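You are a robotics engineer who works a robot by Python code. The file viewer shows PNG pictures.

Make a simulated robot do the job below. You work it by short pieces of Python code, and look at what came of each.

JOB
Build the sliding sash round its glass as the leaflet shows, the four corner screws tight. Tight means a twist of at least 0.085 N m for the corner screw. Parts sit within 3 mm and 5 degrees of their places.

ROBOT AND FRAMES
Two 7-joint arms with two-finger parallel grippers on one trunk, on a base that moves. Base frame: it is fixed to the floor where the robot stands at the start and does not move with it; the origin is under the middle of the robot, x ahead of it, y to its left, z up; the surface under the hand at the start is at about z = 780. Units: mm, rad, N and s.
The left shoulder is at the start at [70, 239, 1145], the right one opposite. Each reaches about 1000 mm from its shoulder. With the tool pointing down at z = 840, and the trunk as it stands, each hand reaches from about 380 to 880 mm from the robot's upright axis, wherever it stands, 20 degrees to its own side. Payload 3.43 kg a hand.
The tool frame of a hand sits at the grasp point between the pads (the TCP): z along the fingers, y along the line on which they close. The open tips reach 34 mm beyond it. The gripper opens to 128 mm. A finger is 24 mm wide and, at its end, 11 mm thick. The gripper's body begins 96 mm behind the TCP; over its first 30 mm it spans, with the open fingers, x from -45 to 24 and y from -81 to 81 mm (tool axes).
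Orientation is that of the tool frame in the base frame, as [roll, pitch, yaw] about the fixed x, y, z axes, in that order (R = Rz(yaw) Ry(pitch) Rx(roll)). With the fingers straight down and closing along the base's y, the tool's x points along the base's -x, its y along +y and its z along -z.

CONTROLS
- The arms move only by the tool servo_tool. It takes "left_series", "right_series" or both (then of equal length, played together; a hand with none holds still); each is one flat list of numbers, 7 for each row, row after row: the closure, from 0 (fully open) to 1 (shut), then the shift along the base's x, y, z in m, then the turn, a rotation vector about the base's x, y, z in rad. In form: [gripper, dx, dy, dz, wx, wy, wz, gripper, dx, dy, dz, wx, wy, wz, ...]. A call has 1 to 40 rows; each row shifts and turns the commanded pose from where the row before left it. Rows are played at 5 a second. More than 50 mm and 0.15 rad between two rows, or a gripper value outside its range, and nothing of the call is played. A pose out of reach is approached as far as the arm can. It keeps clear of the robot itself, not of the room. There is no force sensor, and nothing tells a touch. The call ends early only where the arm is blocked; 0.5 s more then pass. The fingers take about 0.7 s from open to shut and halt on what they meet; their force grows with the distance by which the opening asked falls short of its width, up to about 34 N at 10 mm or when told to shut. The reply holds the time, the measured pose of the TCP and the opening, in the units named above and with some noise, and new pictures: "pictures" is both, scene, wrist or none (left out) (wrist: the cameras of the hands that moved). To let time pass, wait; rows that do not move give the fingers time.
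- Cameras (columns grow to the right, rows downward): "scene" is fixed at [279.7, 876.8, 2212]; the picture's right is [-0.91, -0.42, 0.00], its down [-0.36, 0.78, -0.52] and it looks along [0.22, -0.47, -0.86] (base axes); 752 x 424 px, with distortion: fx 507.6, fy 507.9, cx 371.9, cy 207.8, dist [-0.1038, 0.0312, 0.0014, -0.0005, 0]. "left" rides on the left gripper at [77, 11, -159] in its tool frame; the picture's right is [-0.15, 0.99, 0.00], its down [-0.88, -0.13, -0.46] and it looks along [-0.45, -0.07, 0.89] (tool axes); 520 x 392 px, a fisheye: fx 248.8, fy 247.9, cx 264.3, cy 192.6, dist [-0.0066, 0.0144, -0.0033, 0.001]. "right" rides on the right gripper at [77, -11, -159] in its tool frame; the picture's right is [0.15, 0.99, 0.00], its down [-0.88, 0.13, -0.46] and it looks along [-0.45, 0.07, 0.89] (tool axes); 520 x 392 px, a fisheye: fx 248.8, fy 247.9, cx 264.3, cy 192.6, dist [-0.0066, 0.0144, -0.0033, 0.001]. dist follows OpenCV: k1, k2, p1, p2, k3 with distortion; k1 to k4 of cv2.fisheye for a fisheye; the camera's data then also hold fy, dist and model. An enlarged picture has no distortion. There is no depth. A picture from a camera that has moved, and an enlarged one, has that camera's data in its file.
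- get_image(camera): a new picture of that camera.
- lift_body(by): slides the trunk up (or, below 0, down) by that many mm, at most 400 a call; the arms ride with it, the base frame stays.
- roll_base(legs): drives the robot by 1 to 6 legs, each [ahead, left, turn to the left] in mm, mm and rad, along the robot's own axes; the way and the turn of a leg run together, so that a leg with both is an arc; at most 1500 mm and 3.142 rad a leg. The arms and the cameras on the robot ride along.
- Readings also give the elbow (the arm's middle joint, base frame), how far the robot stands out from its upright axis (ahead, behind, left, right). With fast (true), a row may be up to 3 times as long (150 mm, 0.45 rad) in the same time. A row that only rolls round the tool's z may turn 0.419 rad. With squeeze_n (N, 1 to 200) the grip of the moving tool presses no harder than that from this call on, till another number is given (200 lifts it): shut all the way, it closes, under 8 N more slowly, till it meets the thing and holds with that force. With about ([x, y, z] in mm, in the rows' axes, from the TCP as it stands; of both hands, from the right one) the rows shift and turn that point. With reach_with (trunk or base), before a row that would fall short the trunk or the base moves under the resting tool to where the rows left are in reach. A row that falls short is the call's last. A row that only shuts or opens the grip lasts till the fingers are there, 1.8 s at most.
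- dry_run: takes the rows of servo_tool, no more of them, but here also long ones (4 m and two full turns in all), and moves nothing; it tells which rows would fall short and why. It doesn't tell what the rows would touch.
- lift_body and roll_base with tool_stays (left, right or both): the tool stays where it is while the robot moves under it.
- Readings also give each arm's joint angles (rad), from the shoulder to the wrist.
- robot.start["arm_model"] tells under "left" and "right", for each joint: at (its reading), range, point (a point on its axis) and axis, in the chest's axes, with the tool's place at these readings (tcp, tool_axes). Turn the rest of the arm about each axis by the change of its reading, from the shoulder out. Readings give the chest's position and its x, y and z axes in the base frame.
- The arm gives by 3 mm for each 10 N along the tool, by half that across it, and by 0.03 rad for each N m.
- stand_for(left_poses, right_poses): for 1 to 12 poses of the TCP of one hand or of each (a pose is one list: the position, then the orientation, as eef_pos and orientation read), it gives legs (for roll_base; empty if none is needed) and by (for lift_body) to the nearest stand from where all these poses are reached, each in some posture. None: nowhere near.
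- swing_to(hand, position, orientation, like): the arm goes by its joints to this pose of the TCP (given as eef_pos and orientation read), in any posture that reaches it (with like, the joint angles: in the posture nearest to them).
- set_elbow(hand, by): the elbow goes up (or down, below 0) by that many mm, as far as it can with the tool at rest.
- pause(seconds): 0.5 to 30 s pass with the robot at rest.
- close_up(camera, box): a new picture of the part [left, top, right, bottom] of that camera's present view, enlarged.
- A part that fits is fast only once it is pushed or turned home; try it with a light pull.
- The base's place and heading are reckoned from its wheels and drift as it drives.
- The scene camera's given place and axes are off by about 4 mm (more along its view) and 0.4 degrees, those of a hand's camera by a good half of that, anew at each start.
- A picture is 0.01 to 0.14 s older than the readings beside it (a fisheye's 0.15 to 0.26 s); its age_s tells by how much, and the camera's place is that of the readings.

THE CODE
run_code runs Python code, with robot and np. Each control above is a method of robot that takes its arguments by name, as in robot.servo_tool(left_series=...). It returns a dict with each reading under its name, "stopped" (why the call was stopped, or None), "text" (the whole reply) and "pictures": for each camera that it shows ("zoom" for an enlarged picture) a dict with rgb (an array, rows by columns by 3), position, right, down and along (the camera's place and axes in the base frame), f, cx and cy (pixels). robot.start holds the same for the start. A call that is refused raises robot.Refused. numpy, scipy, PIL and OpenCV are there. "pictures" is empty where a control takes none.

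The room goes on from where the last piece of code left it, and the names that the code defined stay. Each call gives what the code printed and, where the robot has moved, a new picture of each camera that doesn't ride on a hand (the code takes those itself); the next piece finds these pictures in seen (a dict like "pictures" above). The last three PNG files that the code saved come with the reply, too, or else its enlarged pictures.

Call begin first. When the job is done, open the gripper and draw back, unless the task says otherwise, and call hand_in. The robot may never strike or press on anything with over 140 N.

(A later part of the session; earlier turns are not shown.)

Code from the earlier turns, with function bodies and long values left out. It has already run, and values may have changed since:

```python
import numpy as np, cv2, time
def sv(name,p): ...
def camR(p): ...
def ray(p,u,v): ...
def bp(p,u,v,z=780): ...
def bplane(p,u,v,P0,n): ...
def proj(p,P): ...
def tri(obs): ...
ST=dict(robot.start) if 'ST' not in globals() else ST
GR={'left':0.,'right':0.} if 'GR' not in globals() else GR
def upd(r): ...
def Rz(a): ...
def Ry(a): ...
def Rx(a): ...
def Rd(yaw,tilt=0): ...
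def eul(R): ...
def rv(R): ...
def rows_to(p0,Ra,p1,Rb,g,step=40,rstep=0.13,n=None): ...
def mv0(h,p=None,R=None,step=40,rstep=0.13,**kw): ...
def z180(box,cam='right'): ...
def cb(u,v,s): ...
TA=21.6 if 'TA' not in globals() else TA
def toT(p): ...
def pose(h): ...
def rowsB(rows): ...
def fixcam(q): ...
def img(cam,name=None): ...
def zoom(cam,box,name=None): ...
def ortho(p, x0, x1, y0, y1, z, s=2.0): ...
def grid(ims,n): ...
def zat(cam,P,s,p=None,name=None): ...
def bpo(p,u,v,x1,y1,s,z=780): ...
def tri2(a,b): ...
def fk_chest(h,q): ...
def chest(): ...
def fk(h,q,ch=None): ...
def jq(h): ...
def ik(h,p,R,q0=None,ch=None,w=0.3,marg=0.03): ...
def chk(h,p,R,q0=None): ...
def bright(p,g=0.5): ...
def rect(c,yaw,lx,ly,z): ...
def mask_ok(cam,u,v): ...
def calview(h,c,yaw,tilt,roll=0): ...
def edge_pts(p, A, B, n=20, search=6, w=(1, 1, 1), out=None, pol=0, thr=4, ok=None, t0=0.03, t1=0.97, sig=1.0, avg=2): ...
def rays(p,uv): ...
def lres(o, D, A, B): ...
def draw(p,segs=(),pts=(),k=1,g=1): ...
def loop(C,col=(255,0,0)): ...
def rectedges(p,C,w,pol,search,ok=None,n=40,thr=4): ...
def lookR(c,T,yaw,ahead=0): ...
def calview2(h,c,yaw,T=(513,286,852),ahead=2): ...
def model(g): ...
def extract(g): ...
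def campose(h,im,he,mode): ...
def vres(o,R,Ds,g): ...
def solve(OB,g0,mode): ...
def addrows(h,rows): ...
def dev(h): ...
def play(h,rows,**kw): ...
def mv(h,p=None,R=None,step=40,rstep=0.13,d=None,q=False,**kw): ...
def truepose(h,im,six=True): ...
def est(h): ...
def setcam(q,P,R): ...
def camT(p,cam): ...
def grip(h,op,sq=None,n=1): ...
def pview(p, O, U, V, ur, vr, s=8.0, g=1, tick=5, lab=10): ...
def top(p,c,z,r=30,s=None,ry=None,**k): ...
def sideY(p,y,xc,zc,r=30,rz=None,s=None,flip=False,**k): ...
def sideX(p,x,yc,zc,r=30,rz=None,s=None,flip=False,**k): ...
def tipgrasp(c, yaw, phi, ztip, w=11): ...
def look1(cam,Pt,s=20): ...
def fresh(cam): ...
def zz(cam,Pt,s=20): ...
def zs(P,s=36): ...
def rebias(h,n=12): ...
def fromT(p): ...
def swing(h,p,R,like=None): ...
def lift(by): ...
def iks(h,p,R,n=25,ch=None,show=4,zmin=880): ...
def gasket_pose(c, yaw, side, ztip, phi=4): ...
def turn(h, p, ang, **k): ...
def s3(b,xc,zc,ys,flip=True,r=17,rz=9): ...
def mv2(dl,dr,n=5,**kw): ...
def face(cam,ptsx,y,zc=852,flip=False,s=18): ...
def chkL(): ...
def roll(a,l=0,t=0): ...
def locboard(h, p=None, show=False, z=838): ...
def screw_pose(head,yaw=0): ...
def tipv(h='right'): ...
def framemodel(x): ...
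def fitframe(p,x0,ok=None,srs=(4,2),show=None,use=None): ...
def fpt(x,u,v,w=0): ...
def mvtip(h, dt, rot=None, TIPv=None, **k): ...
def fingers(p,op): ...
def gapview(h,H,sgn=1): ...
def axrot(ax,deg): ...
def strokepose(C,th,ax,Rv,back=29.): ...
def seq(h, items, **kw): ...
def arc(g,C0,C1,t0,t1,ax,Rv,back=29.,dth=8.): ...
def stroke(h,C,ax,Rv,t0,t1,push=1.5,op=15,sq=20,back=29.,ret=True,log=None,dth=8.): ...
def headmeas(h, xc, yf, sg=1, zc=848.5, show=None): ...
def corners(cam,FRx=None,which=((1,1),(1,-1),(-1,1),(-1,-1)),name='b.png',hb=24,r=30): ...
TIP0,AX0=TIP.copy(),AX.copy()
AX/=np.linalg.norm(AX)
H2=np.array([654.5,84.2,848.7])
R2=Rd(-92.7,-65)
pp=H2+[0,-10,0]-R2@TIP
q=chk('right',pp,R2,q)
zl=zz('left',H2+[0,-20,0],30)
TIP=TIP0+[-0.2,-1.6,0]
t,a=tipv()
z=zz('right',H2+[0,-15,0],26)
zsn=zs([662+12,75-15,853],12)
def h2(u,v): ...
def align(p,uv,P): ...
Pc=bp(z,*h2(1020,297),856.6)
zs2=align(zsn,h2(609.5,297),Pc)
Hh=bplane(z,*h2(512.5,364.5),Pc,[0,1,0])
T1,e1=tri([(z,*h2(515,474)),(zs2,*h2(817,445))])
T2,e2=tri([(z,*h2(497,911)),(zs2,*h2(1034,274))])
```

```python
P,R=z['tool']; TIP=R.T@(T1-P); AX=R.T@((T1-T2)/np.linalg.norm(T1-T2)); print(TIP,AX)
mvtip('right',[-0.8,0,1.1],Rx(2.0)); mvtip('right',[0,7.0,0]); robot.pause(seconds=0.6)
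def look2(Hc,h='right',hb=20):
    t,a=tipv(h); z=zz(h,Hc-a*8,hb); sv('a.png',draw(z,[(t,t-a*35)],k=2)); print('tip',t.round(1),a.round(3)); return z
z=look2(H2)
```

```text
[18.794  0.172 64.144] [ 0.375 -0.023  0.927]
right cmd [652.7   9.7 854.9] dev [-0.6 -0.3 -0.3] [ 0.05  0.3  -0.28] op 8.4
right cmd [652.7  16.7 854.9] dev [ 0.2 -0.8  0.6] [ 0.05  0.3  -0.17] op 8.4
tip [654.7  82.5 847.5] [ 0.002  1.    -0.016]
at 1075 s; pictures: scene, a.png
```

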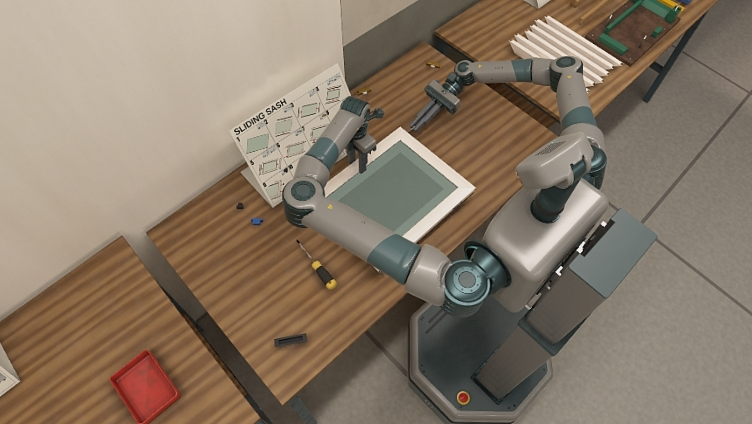

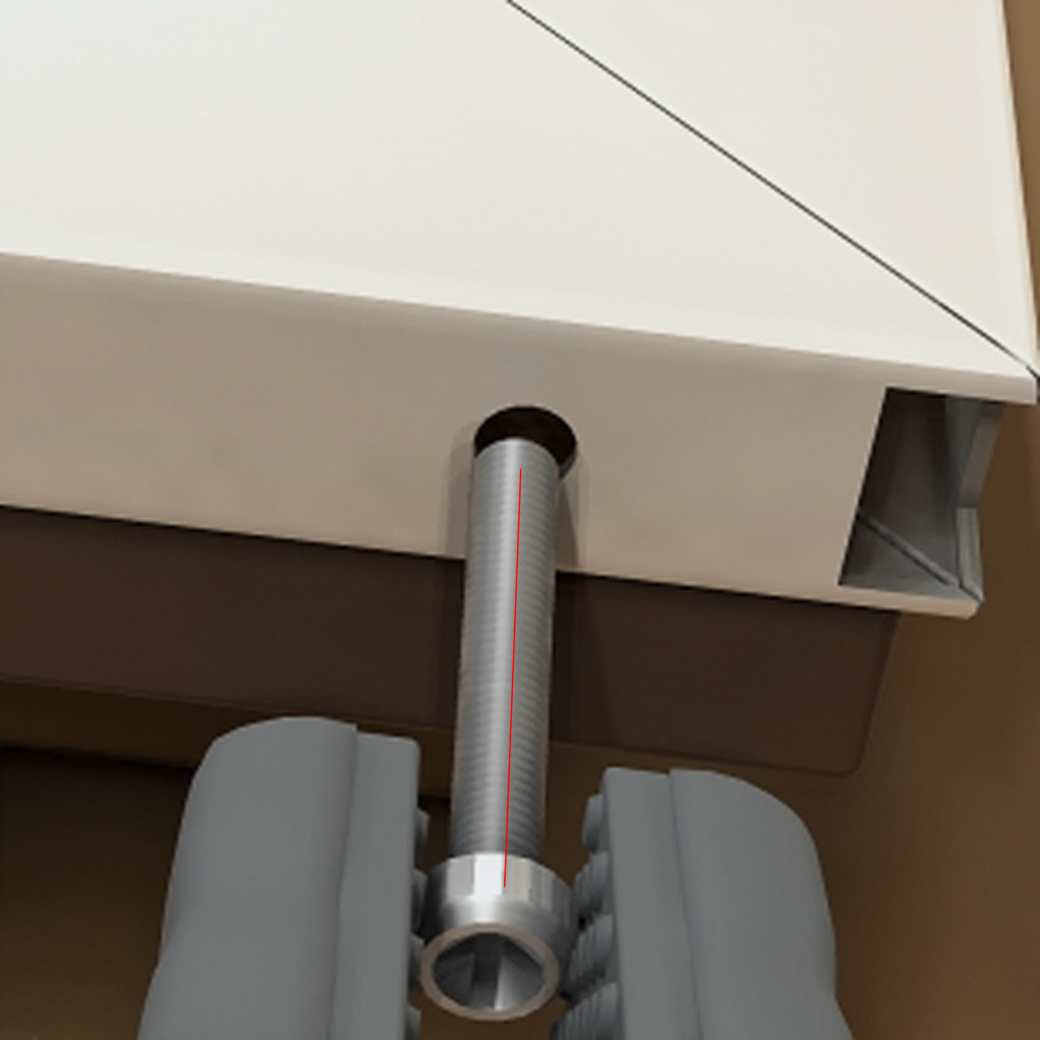

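```python
mv('right',d=[0.5,0.5,0]); mv('right',d=[0,2.5,0],step=1.5); robot.pause(seconds=0.5); za=look2(H2)
mv('right',d=[0,3.5,0],step=1.5); robot.pause(seconds=0.5); zb=look2(H2); sv('b.png',grid([za,zb],2))
```

```text
right cmd [653.2  17.2 854.9] dev [ 0.3  1.1 -0.1] [ 0.05  0.3  -0.28] op 8.4
right cmd [653.2  19.7 854.9] dev [-0.2  0.9 -0.1] [ 0.05  0.3  -0.28] op 8.4
tip [655.   86.6 847.1] [ 0.004  1.    -0.016]
right cmd [653.2  23.2 854.9] dev [0.1 0.6 0.5] [ 0.05  0.3  -0.28] op 8.4
tip [655.2  89.9 847.5] [ 0.004  1.    -0.016]
at 1078 s; pictures: scene, a.png, b.png
```

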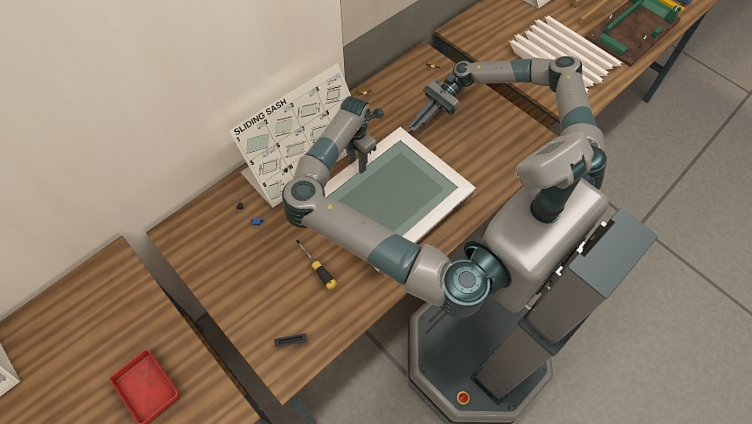

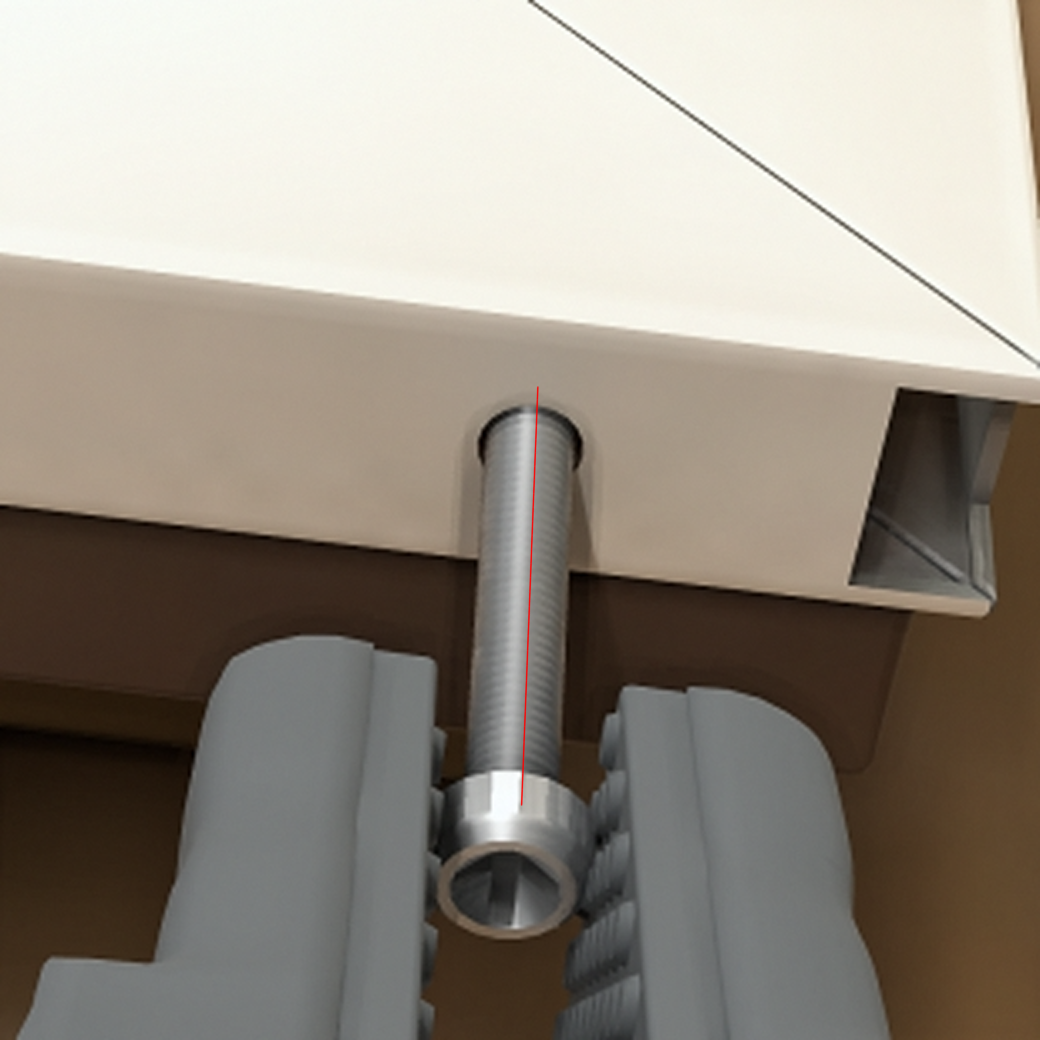

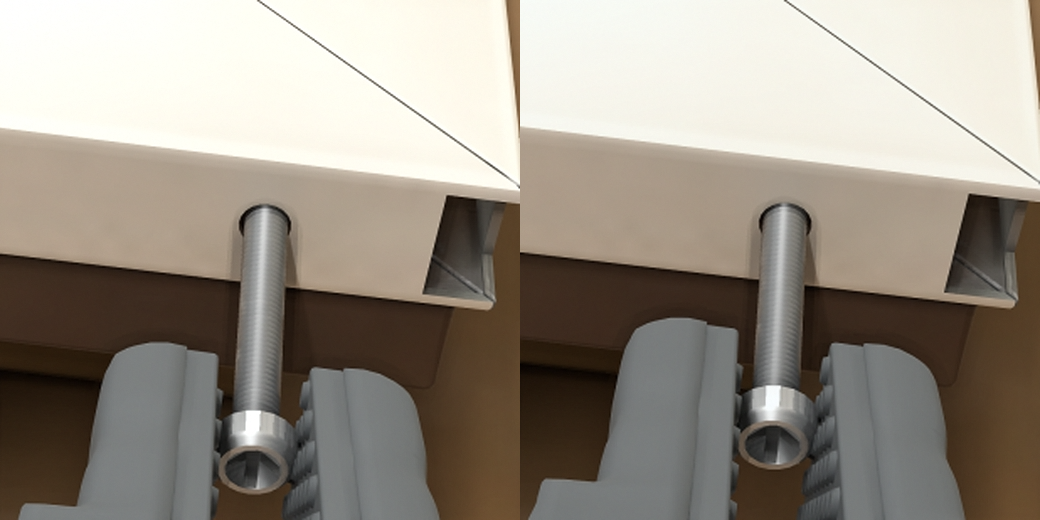

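```python
mv('right',d=[0,11,0],step=3); robot.pause(seconds=0.5); za=look2(H2)
mv('right',d=[0,11,0],step=3); robot.pause(seconds=0.5); zb=look2(H2); sv('b.png',grid([za,zb],2)); print(dev('left'))
```

```text
right cmd [653.2  34.2 854.9] dev [0.  0.8 0.2] [ 0.05  0.3  -0.28] op 8.4
tip [655.1 101.1 847.3] [ 0.004  1.    -0.016]
right cmd [653.2  45.2 854.9] dev [ 0.2  1.  -0.1] [-0.07  0.3  -0.28] op 8.0
tip [655.2 112.1 847. ] [ 0.004  1.    -0.018]
(array([ 0.805, -0.924, -0.5  ]), array([0.229, 0.206, 0.103]))
at 1082 s; pictures: scene, a.png, b.png
```

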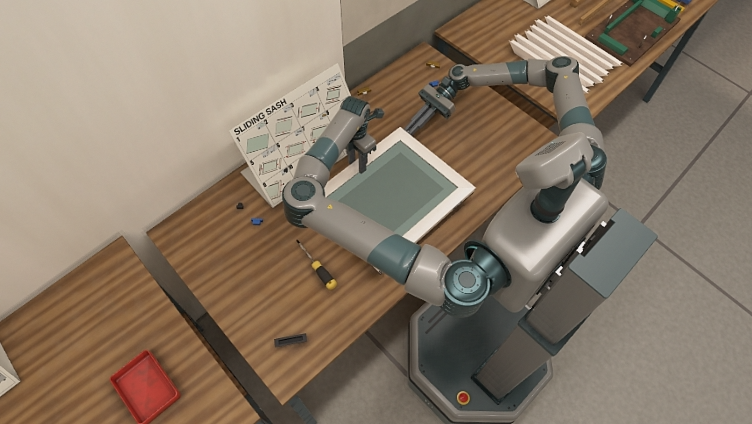

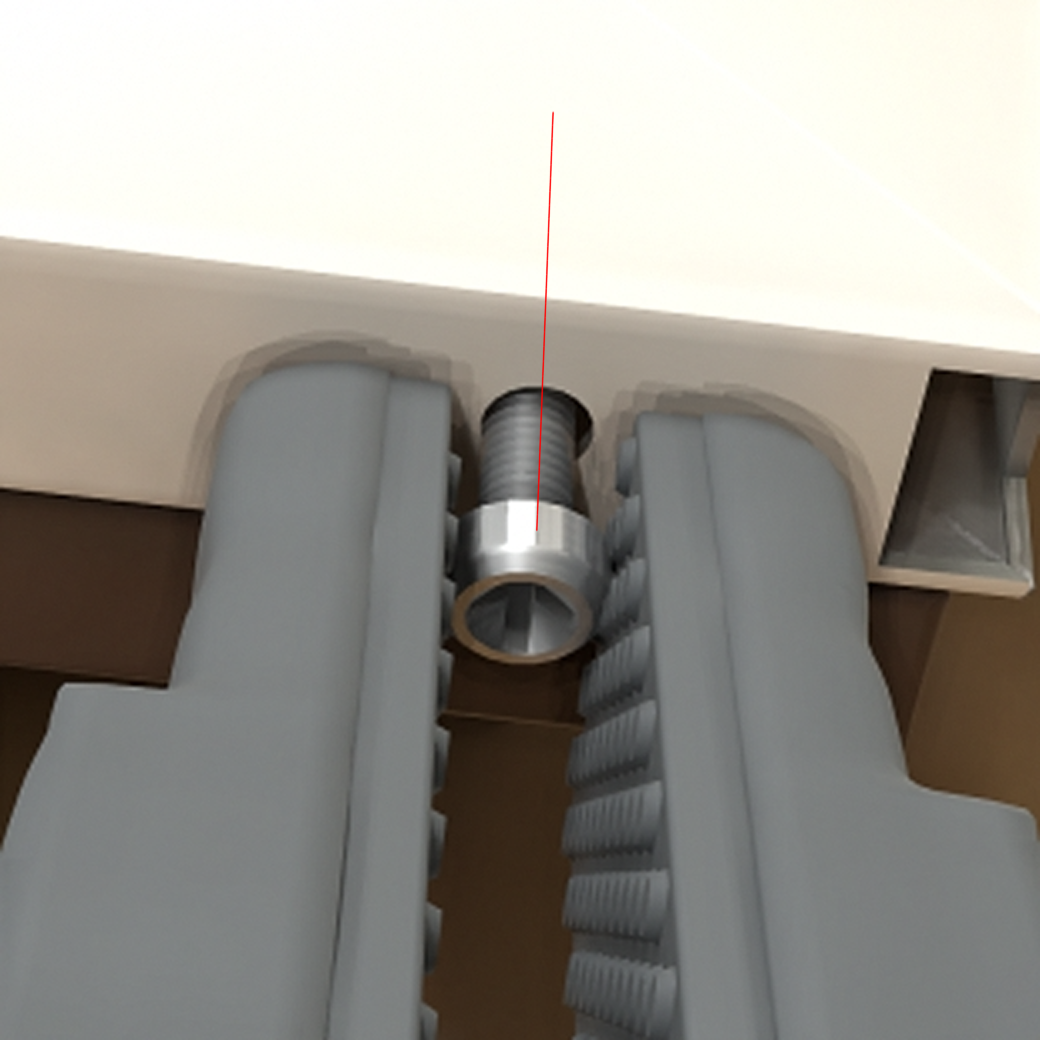

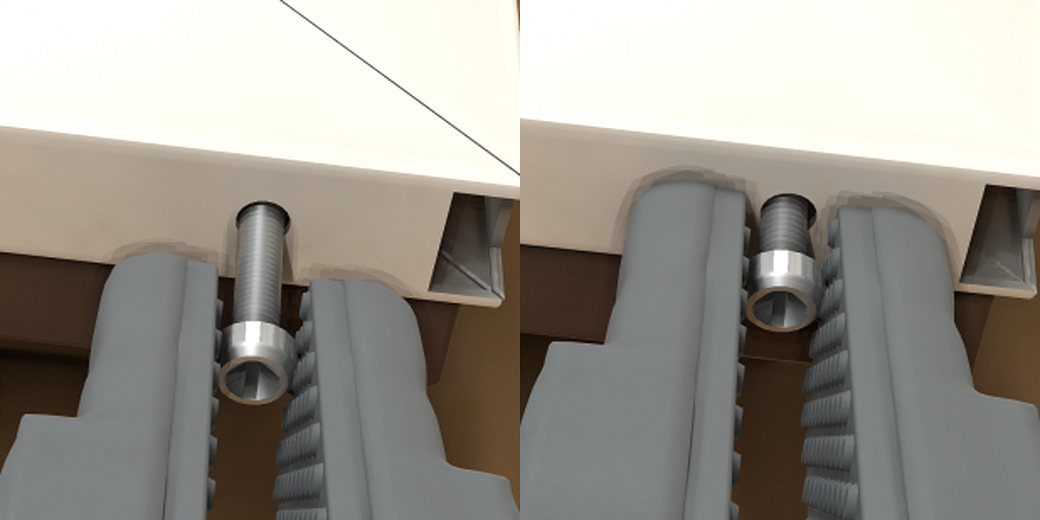

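```python
mv('right',d=[0.5,1.2,0]); grip('right',17); robot.pause(seconds=0.5); za=look2(H2)
mv('right',d=[0,-14,8]); 
RV2=Rd(-89.9); AX2=Rz(0.1)@np.array([0,1.,0])
mv('right',[654.5,40,915],Rd(-90,-25)); mv('right',[654.5,62,915],RV2); mv('right',[654.5,64,893],RV2); robot.pause(seconds=0.6)
z=zz('right',[654.5,76,850],26)
sv('b.png',grid([za,top(z,[654.5,76],848,r=22,s=12,tick=1,lab=5)],2)); print(jq('right'),est('right')[0]); print(headmeas('right',654.5,85))
q=jq('right'); C=np.array([654.5,66,848.])
for th in (15,30,40,48): print(th,end=' '); q=chk('right',*strokepose(C,th,AX2,RV2),q)
q=jq('right')
for th in (-15,-30,-45): print(th,end=' '); q=chk('right',*strokepose(C,th,AX2,RV2),q)
```

```text
right cmd [653.7  46.4 854.9] dev [-1.6  0.   0.5] [-0.07  0.28 -0.22] op 8.0
right opening 17.1
tip [654.8 112.8 847.5] [ 0.004  1.    -0.016]
right cmd [653.7  32.4 862.9] dev [-0.9  0.4  0.1] [ 0.05  0.35 -0.18] op 17.0
right cmd [654.5  40.  915. ] dev [0.4 0.2 0.5] [ 0.1   0.13 -0.27] op 17.0
right cmd [654.5  62.  915. ] dev [-2.4  1.6  0.4] [ 0.29 -0.09 -0.15] op 17.0
right cmd [654.5  64.  893. ] dev [ 0.4  0.2 -0.5] [ 0.29  0.03 -0.26] op 17.0
[ 1.958  0.511 -2.204  1.707 -1.265  1.108 -0.555] [654.724  64.11  892.69 ]
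(np.float64(80.0), np.float64(69.85), np.float64(655.35), 8.8, 'out 10.15')
15 [ 1.819  0.425 -2.141  1.391 -1.045  1.354 -0.802] err 0.0 elbow [ 489. -145. 1226.] wrist [ 723.   66. 1104.]
30 [ 1.703  0.31  -2.107  1.042 -0.895  1.653 -0.986] err 0.0 elbow [ 510.  -97. 1182.] wrist [ 787.   66. 1077.]
40 [ 1.607  0.199 -2.104  0.736 -0.841  1.887 -1.116] err 0.0 elbow [ 521.  -50. 1143.] wrist [ 825.   66. 1051.]
48 [ 1.602  0.048 -2.536  0.502 -0.462  1.977 -1.317] err 7.7 elbow [ 525.    5. 1131.] wrist [ 842.   65. 1031.]
-15 [ 1.952  0.562 -2.227  1.927 -1.692  0.981 -0.206] err 0.0 elbow [ 452. -199. 1265.] wrist [ 586.   66. 1104.]
-30 [ 1.883  0.626 -2.188  2.128 -2.171  1.075  0.14 ] err 0.0 elbow [ 446. -223. 1237.] wrist [ 522.   66. 1078.]
-45 [ 1.764  0.654 -2.178  2.268 -2.608  1.272  0.371] err 0.0 elbow [ 448. -232. 1194.] wrist [ 467.   66. 1035.]
at 1089 s; pictures: scene, a.png, b.png
```

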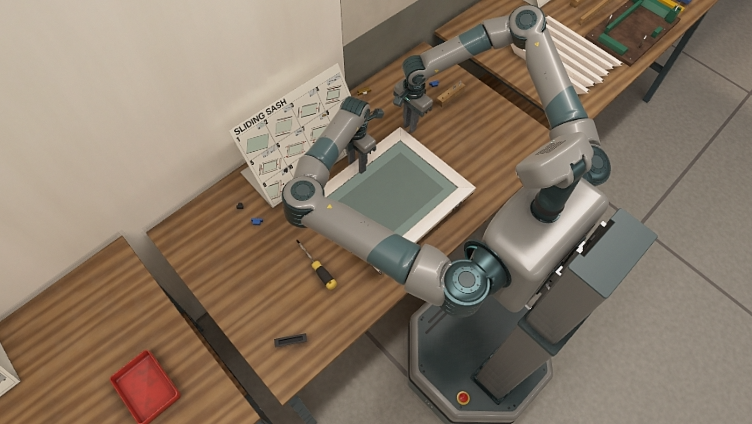

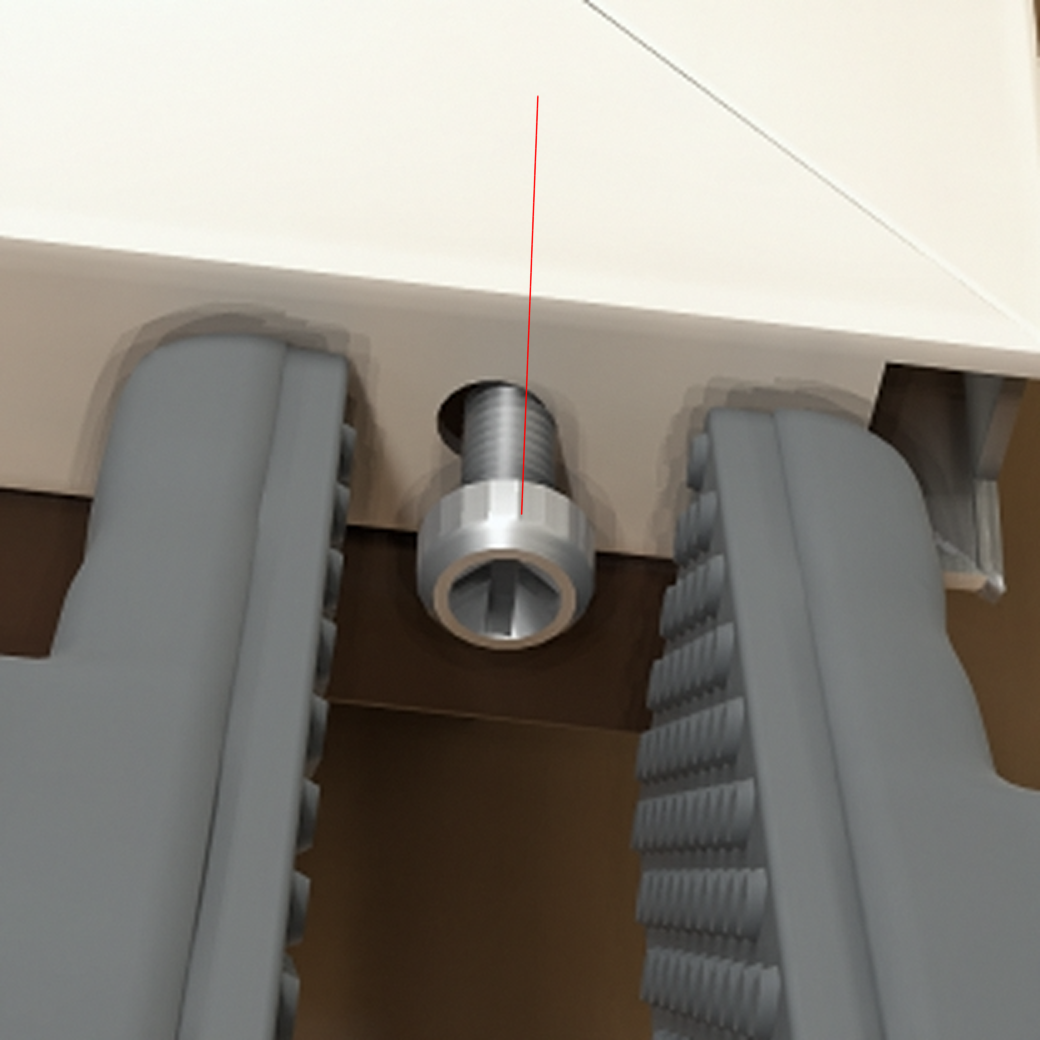

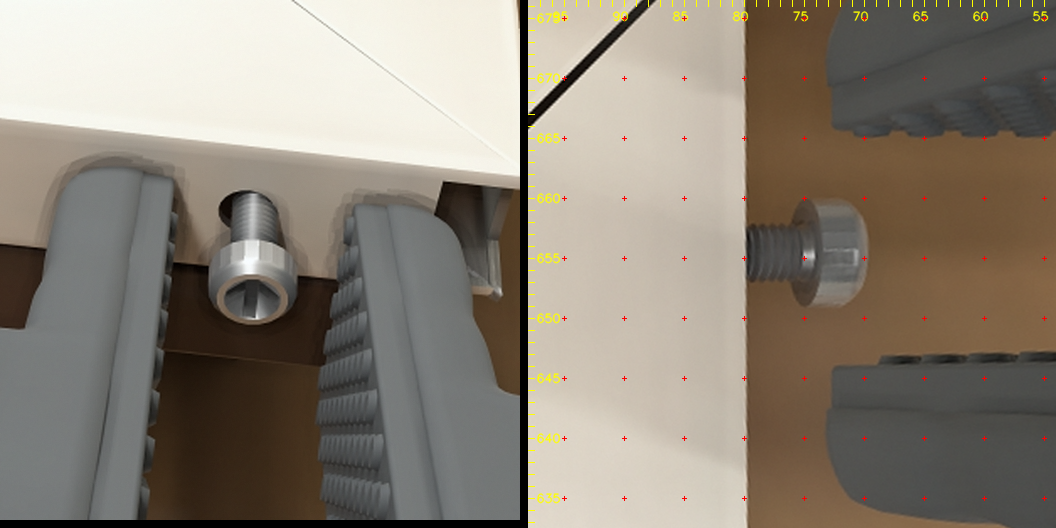

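```python
C=np.array([654.2,64,848.3])
mv('right',*strokepose(C,0,AX2,RV2)); grip('right',0,sq=20); mv('right',d=[0,1.8,0],step=1); robot.pause(seconds=0.5)
sv('c.png',zz('right',[660,86,850],30))
grip('right',15); robot.pause(seconds=0.5); print(headmeas('right',654.5,85,zc=848))
C[1]+=1.6
seq('right',arc(GR['right'],C,C,0,-45,AX2,RV2))
for i in range(3):
    o,d=stroke('right',C,AX2,RV2,-45,35,push=1.2,ret=False)
    seq('right',arc(GR['right'],C,C,35,0,AX2,RV2)); robot.pause(seconds=0.5)
    print(i,o,d[0].round(1),d[1].round(2),headmeas('right',654.5,85,zc=848,show='a.png'),dev('right')[0].round(1),dev('left')[0].round(1))
    C=C+AX2*0.17
    if i<2: seq('right',arc(GR['right'],C,C,0,-45,AX2,RV2))
sv('b.png',zz('right',[660,86,850],30))
```

```text
right cmd [654.2  64.  877.3] dev [-0.2 -0.5 -0.7] [ 0.34 -0.09 -0.09] op 17.0
right opening 8.0
right cmd [654.2  65.8 877.3] dev [-0.1  0.6  0. ] [ 0.29  0.03 -0.15] op 8.0
right opening 14.9
(np.float64(79.95), np.float64(71.7), np.float64(654.8), 8.8, 'out 8.25')
0 8.0 [-0.6  0.2 -0.1] [ 0.06 -0.02 -0.2 ] (np.float64(80.3), np.float64(72.4), np.float64(654.25), 8.8, 'out 7.90') [-0.5  0.2  0.6] [-0.1 -0.5 -0.2]
1 8.2 [-1.3  0.1  0.6] [ 0.29  0.33 -0.26] (np.float64(78.65), np.float64(71.25), np.float64(654.75), 8.8, 'out 7.40') [-1.  -2.   0.4] [ 0.4  0.6 -0.2]
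2 8.1 [-1.2 -0.2  0.9] [-0.11  0.04 -0.32] (np.float64(79.55), np.float64(72.45), np.float64(654.52), 8.8, 'out 7.10') [-0.2 -1.1 -0.2] [-0.1 -0.3  0.4]
at 1119 s; pictures: scene, c.png, a.png, b.png
```

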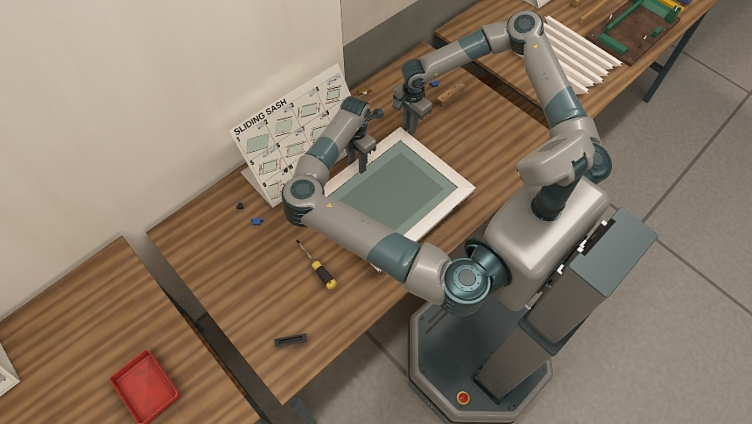

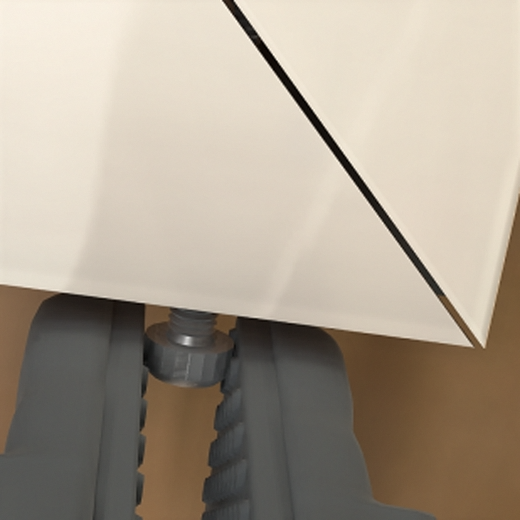

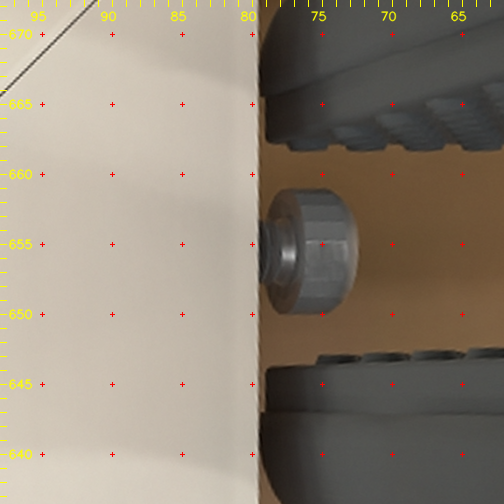

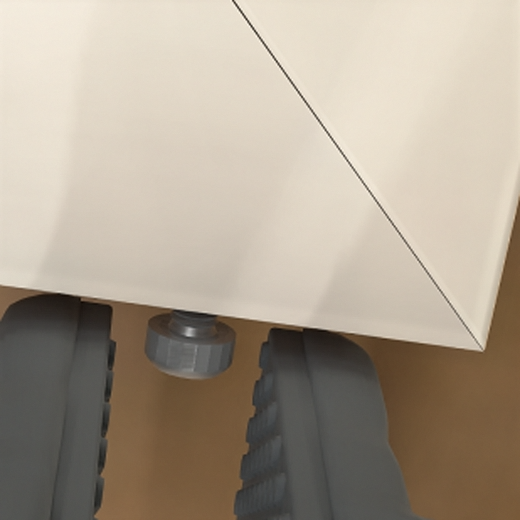

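```python
def run_strokes(h,C,ax,Rv,t0,t1,n,push,xc,yf,sg=1,sq=20,adv=None,zc=848,tv=0):
    C=np.array(C,float); adv=0.8*(t1-t0)/360 if adv is None else adv; res=[]
    for i in range(n):
        seq(h,arc(GR[h],C,C,tv,t0,ax,Rv))
        o,d=stroke(h,C,ax,Rv,t0,t1,push=push,ret=False,sq=sq)
        seq(h,arc(GR[h],C,C,t1,tv,ax,Rv)); robot.pause(seconds=0.5)
        m=headmeas(h,xc,yf,sg=sg,zc=zc,show='a.png'); res.append(m)
        print(i,'op',o,d[0].round(1),d[1].round(2),[float(x) if not isinstance(x,(str,type(None))) else x for x in m],'C',C.round(1),dev(h)[0].round(1))
        C=C+ax*adv
        if o<5: print('slipped off'); break
    return C
def pulltest(h,ax,Pv,d=2.5):
    z0=zz(h,Pv,30)
    grip(h,0,sq=20); mv(h,d=-ax*d); robot.pause(seconds=0.5); z1=zz(h,Pv,30)
    mv(h,d=ax*d); grip(h,15); robot.pause(seconds=0.5); z2=zz(h,Pv,30)
    sv('b.png',grid([z0,z1,z2],3))
C=run_strokes('right',C,AX2,RV2,-45,35,4,1.2,654.5,85)
pulltest('right',AX2,[660,86,850]); print(headmeas('right',654.5,85,zc=848))
```

```text
0 op 8.0 [-1.  -0.3  1.7] [-0.06  0.1  -0.09] [80.1, 73.4, 654.27, 8.8, 'out 6.70'] C [654.2  66.1 848.3] [-0.6 -0.3  0.9]
1 op 7.7 [-1.1 -0.6  1.7] [ 0.11 -0.13 -0.09] [79.7, 73.45, 654.5, 8.8, 'out 6.25'] C [654.2  66.3 848.3] [-1.2 -0.8  0.4]
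2 op 8.0 [-1.6 -2.1  1.5] [-0.06 -0.19 -0.15] [79.35, 73.7, 654.57, 8.8, 'out 5.65'] C [654.2  66.5 848.3] [-0.9 -1.4  1.3]
3 op 7.5 [-1.7 -0.8  1.1] [ 0.11 -0.02 -0.32] [79.8, 74.45, 654.3, 8.8, 'out 5.35'] C [654.2  66.6 848.3] [-2.  -0.3  1.2]
right opening 7.6
right cmd [654.2  64.1 877.3] dev [-2.2  0.6  1.8] [ 0.17 -0.38 -0.15] op 7.6
right cmd [654.2  66.6 877.3] dev [-2.2 -1.5  1.8] [ 0.06 -0.38 -0.2 ] op 7.6
right opening 15.4
(np.float64(78.1), np.float64(73.55), np.float64(653.82), 8.7, 'out 4.55')
at 1156 s; pictures: scene, a.png, b.png
```

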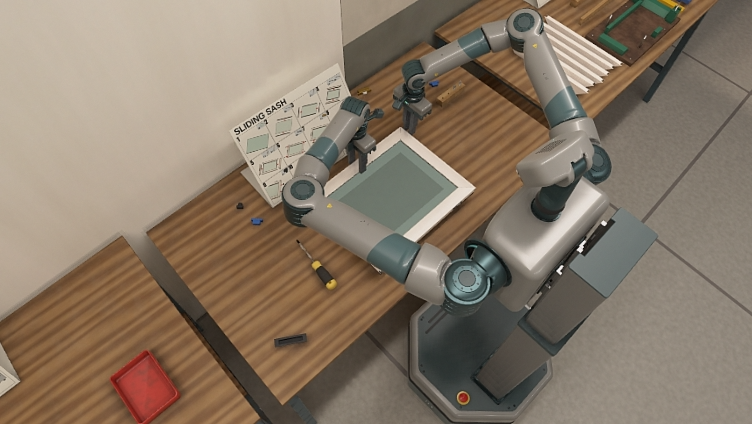

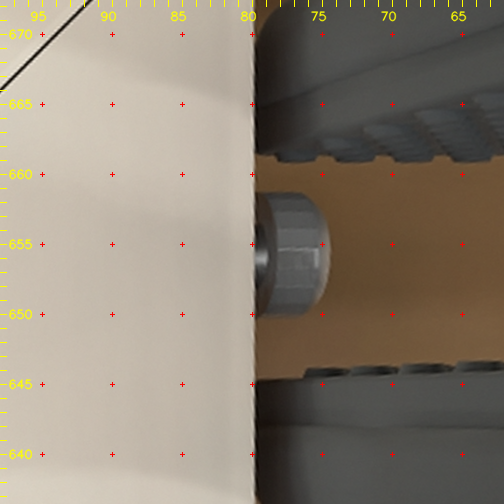

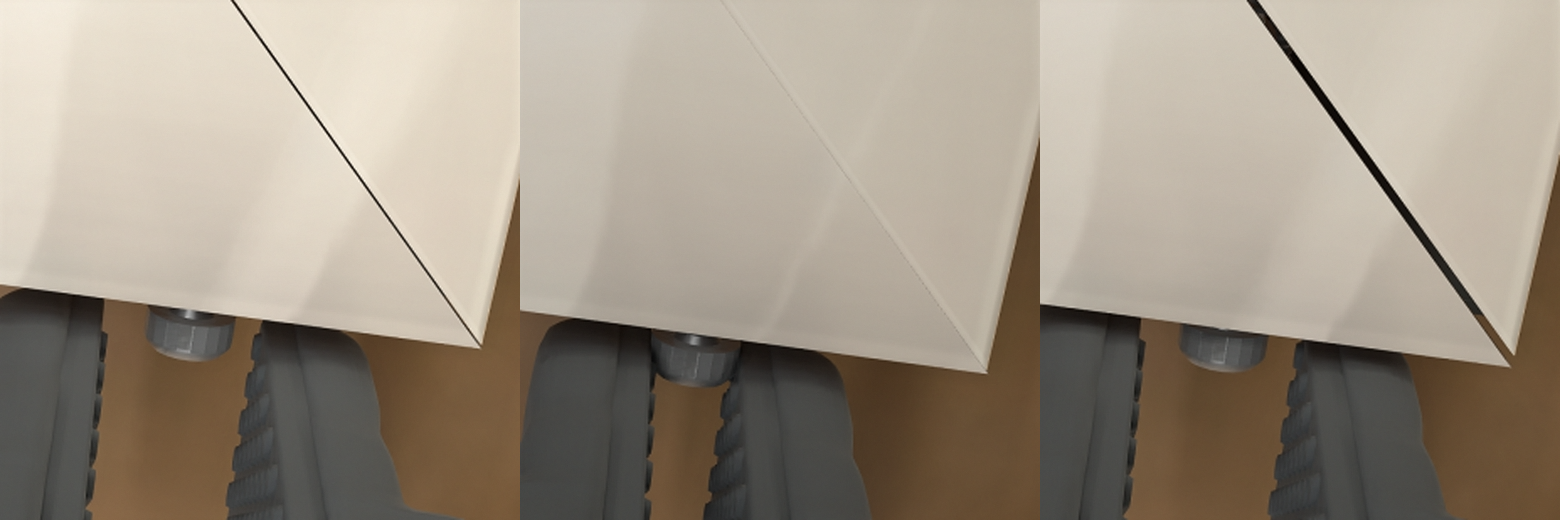

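```python
C=np.array([654.6,67.6,847.8])
mv('right',*strokepose(C,0,AX2,RV2))
C=run_strokes('right',C,AX2,RV2,-45,35,6,0.0,654.5,85,adv=0.2)
sv('b.png',zz('right',[660,86,850],30)); print(dev('left'))
```

```text
right cmd [654.6  67.6 876.8] dev [-0.2 -0.8  1.4] [ 0.17 -0.32 -0.15] op 15.4
0 op 8.0 [-1.9  0.7  2.3] [-0.06 -0.36 -0.26] [79.15, 74.65, 654.4, 8.8, 'out 4.50'] C [654.6  67.6 847.8] [-0.8  0.8  1.3]
1 op 8.3 [-1.4  0.1  1.6] [-0.23 -0.19 -0.09] [79.65, 75.35, 654.5, 8.7, 'out 4.30'] C [654.6  67.8 847.8] [-1.   0.5 -0.2]
2 op 8.1 [-0.2  0.7  1.7] [-0.11 -0.19 -0.32] [79.1, 74.65, 653.27, 8.7, 'out 4.45'] C [654.6  68.  847.8] [-2.1 -0.8  0.8]
3 op 8.1 [-0.4 -0.7  1.9] [-0.   -0.3  -0.38] [78.65, 74.9, 653.37, 8.6, 'out 3.75'] C [654.6  68.2 847.8] [-2.  -0.2  2.4]
4 op 8.0 [-1.3  0.7  4.1] [-0.17 -0.36 -0.37] [78.3, 74.25, 654.15, 8.8, 'out 4.05'] C [654.6  68.4 847.8] [-1.3 -0.9  2.4]
5 op 8.0 [-0.7 -0.5  2.6] [-0.23 -0.3  -0.09] [79.1, 75.75, 654.65, 8.7, 'out 3.35'] C [654.6  68.6 847.8] [-2.1  0.2  1.9]
(array([ 0.549,  0.265, -1.   ]), array([0.171, 0.264, 0.332]))
at 1206 s; pictures: scene, a.png, b.png
```

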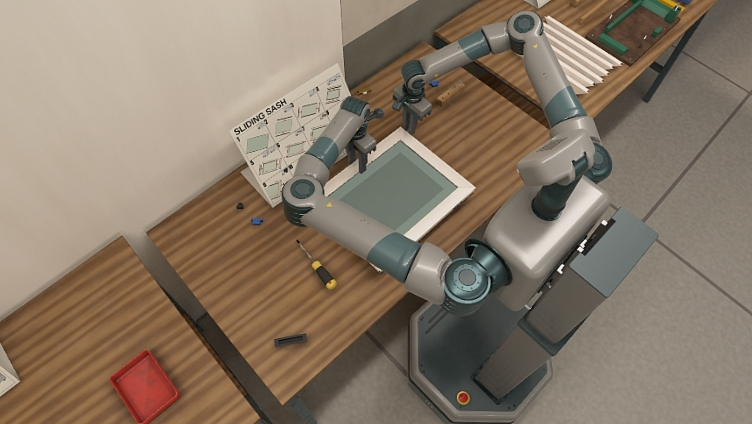

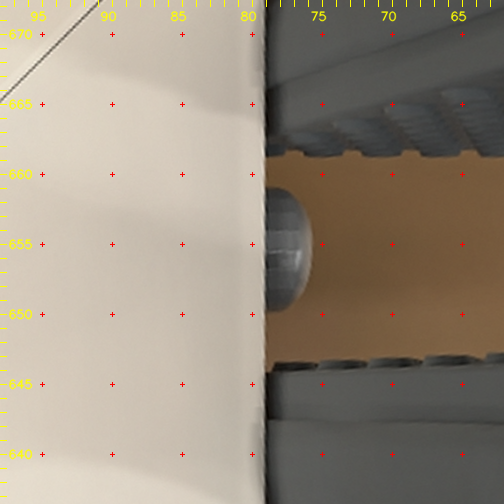

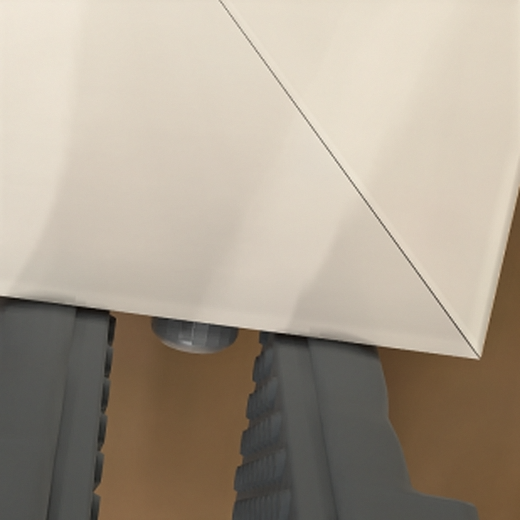

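```python
C=np.array([655.2,68.6,846.4])
mv('right',*strokepose(C,0,AX2,RV2))
C=run_strokes('right',C,AX2,RV2,-45,35,2,0.0,654.5,85,adv=0.1)
sv('b.png',zz('right',[660,86,850],30)); print(dev('left'))
```

```text
right cmd [655.2  68.6 875.4] dev [-2.6 -1.4  1.8] [-0.17 -0.32 -0.26] op 15.1
0 op 8.1 [-0.2 -0.3  2.6] [-0.29 -0.65 -0.14] [77.8, 74.8, 653.97, 8.8, 'out 3.00'] C [655.2  68.6 846.4] [-2.6 -0.7  3.5]
1 op 8.0 [-1.4 -0.3  3.1] [-0.29 -0.59 -0.2 ] [77.75, 74.55, 653.72, 8.7, 'out 3.20'] C [655.2  68.7 846.4] [-2.1 -1.1  2.2]
(array([ 0.642,  0.302, -1.   ]), array([0.114, 0.092, 0.332]))
at 1224 s; pictures: scene, a.png, b.png
```

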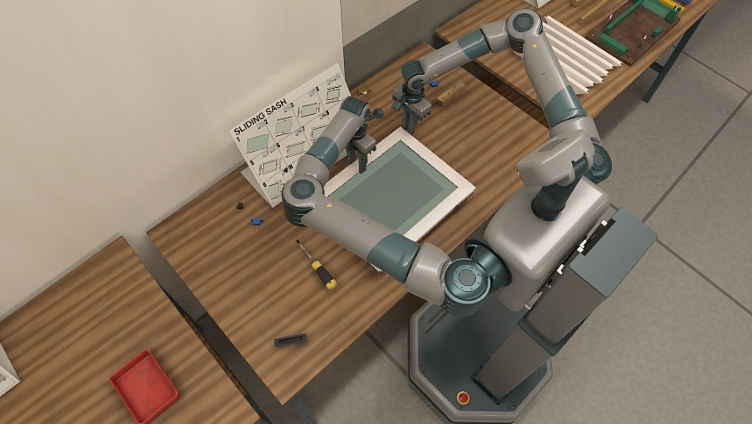

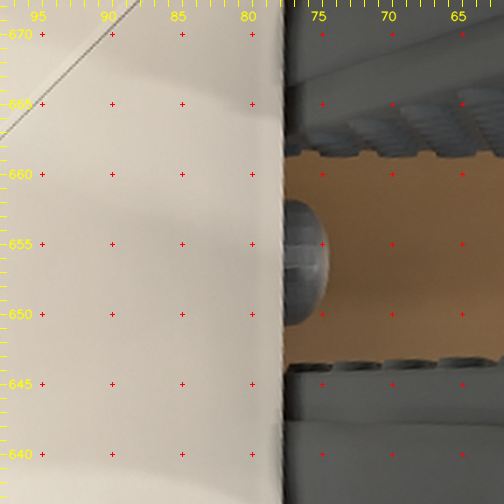

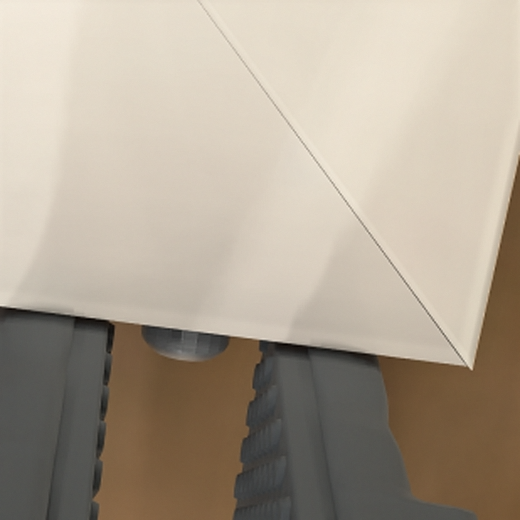

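```python
mv('right',d=[0,-5,0]); mv('right',d=[0,-5,60]); rebias('right',2)
mv('right',[520,-60,1000],Rd(-45))
grip('left',58); mv('left',d=[0,0,50]); mv('left',[600,360,1040],Rd(40)); mv('left',[560,300,1080],Rd(0)); robot.pause(seconds=0.6)
p=img('left'); FR=fitframe(p,[512,291,0.1,857],srs=(6,3,2))
corners('left')
print(ST['stands out'])
def chest_at(bx,by,hd,dz=0):
    c,Cc=chest(); b=ST['robot x, y, heading']; o=toT([b[0],b[1],0]); Q=Rz(hd-(np.degrees(b[2])+TA))
    return np.array([bx,by,dz])+Q@(c-o),Q@Cc
for hd in(-25,-35,-45):
  for yaw in (0,-20):
    for P in([699,-224.3,821.6],[699,-256.3,821.6]):
        p_,R_=screw_pose(P,yaw); q,e=ik('left',p_,R_,jq('left'),ch=chest_at(26,246,hd)); print(hd,yaw,q.round(2),round(e,1))
```

```text
right cmd [655.2  63.7 875.4] dev [-1.7 -0.4  3. ] [-0.17 -0.43 -0.37] op 15.2
right cmd [655.2  58.7 935.4] dev [-1.2 -0.9  3.6] [-0.23 -0.43 -0.37] op 15.2
rebias right [-1.437 -0.631  3.3  ] [-0.201 -0.435 -0.375] 2
right cmd [ 520.  -60. 1000.] dev [-1.9  0.4 -0.6] [ 0.35 -0.51 -0.01] op 15.2
left opening 57.6
left cmd [661.4 300.  938. ] dev [ 1.  -0.2  1.2] [0.17 0.21 0.27] op 57.6
left cmd [ 600.  360. 1040.] dev [ 1.3 -0.8  0.9] [ 0.22 -0.04  0.14] op 57.6
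left cmd [ 560.  300. 1080.] dev [0.4 0.7 1.2] [ 0.32 -0.06  0.08] op 57.6
frame [511.29 292.77   0.15 858.06] [(1, 0, 13), (1, 1, 23), (1, 2, 6), (1, 3, 26)] 0.2
[580.0, 299.0, 444.0, 663.0]
-25 0 [ 1.45 -0.37 -1.57  0.47 -2.09  1.34 -1.8 ] 10.4
-25 0 [ 1.44 -0.37 -1.57  0.5  -2.11  1.27 -1.77] 30.2
-25 -20 [ 1.52 -0.28 -1.8   0.64 -1.82  1.19 -2.03] 0.0
-25 -20 [ 1.45 -0.37 -1.57  0.45 -2.03  1.2  -2.15] 9.2
-35 0 [ 1.54 -0.09 -1.81  0.78 -1.86  1.36 -1.58] 0.0
-35 0 [ 1.52 -0.25 -1.84  0.45 -1.8   1.32 -1.74] 0.0
-35 -20 [ 1.54  0.04 -1.77  0.99 -1.91  1.25 -1.82] 0.0
-35 -20 [ 1.54 -0.07 -1.79  0.79 -1.86  1.22 -1.91] 0.0
-45 0 [ 1.55  0.21 -1.78  1.09 -1.93  1.43 -1.41] 0.0
-45 0 [ 1.55  0.11 -1.8   0.91 -1.89  1.39 -1.49] 0.0
-45 -20 [ 1.54  0.32 -1.75  1.24 -1.98  1.32 -1.68] 0.0
-45 -20 [ 1.54  0.23 -1.76  1.1  -1.94  1.29 -1.74] 0.0
at 1234 s; pictures: scene, b.png
```

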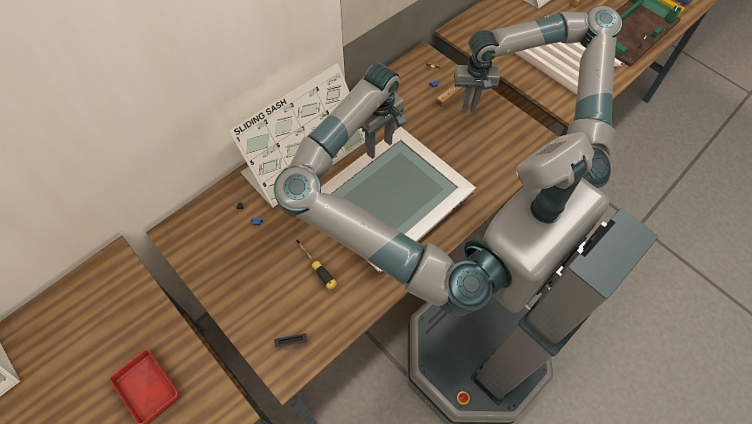

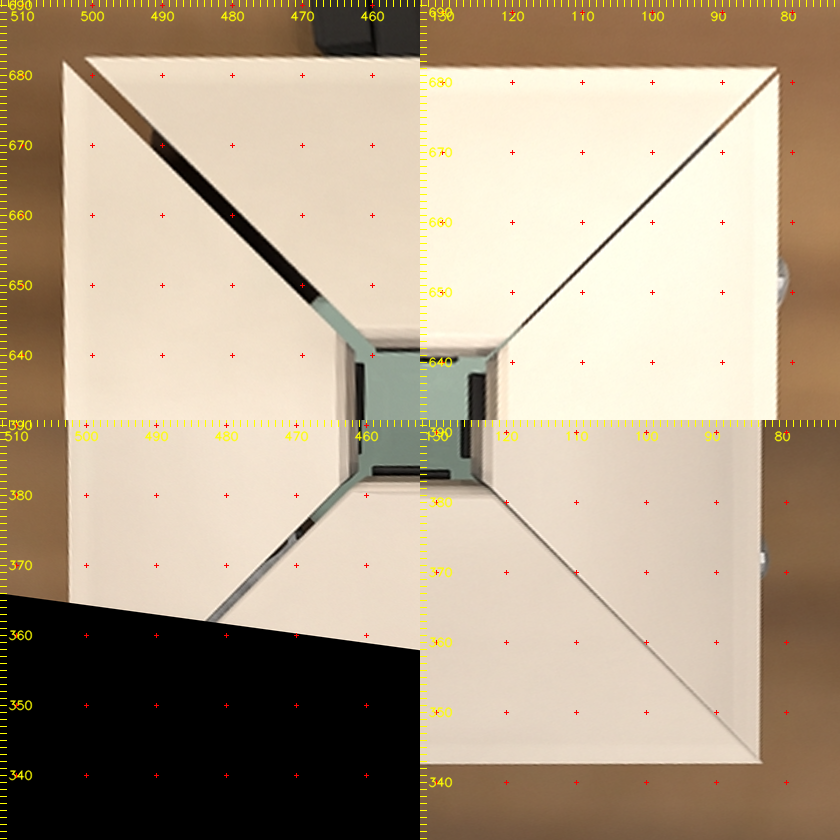

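```python
def squeeze_Y(xc=513,yl=511.5,yr=74.5,look=True):
    mv('left',[xc,524,960],Rd(90),q=True); mv('right',[xc,58,960],Rd(-90),q=True)
    grip('left',0,sq=20); grip('right',0,sq=20)
    mv('left',[xc,524,878],Rd(90)); mv('right',[xc,58,878],Rd(-90))
    mv2([0,yl+4-524,0],[0,yr-4-58,0]); mv2([0,-4,0],[0,4,0]); robot.pause(seconds=0.6)
    if look: corners('both')
mv('left',[520,480,1000],Rd(60))
squeeze_Y()
```

```text
left cmd [ 520.  480. 1000.] dev [-0.8 -0.2  1.1] [-0.05 -0.08  0.71] op 57.6
left opening 0.0
right opening 0.0
left cmd [513. 524. 878.] dev [-2.  -0.5  1.3] [-0.06 -0.09  0.27] op 0.0
right cmd [513.  58. 878.] dev [-0.1  0.3 -0.5] [-0.11 -0.38  0.18] op 0.0
left cmd [513.  515.5 878. ] dev [-0.6 -0.1  1.2] [-0.06 -0.09  0.27]
right cmd [513.   70.5 878. ] dev [0.2 0.4 0.7] [-0.23 -0.38  0.07]
left cmd [513.  511.5 878. ] dev [0.4 1.8 2.2] [ 0.4  -0.09  0.33]
right cmd [513.   74.5 878. ] dev [ 0.2 -3.2  0.9] [-0.63 -0.38  0.01]
at 1250 s; pictures: scene, b.png
```

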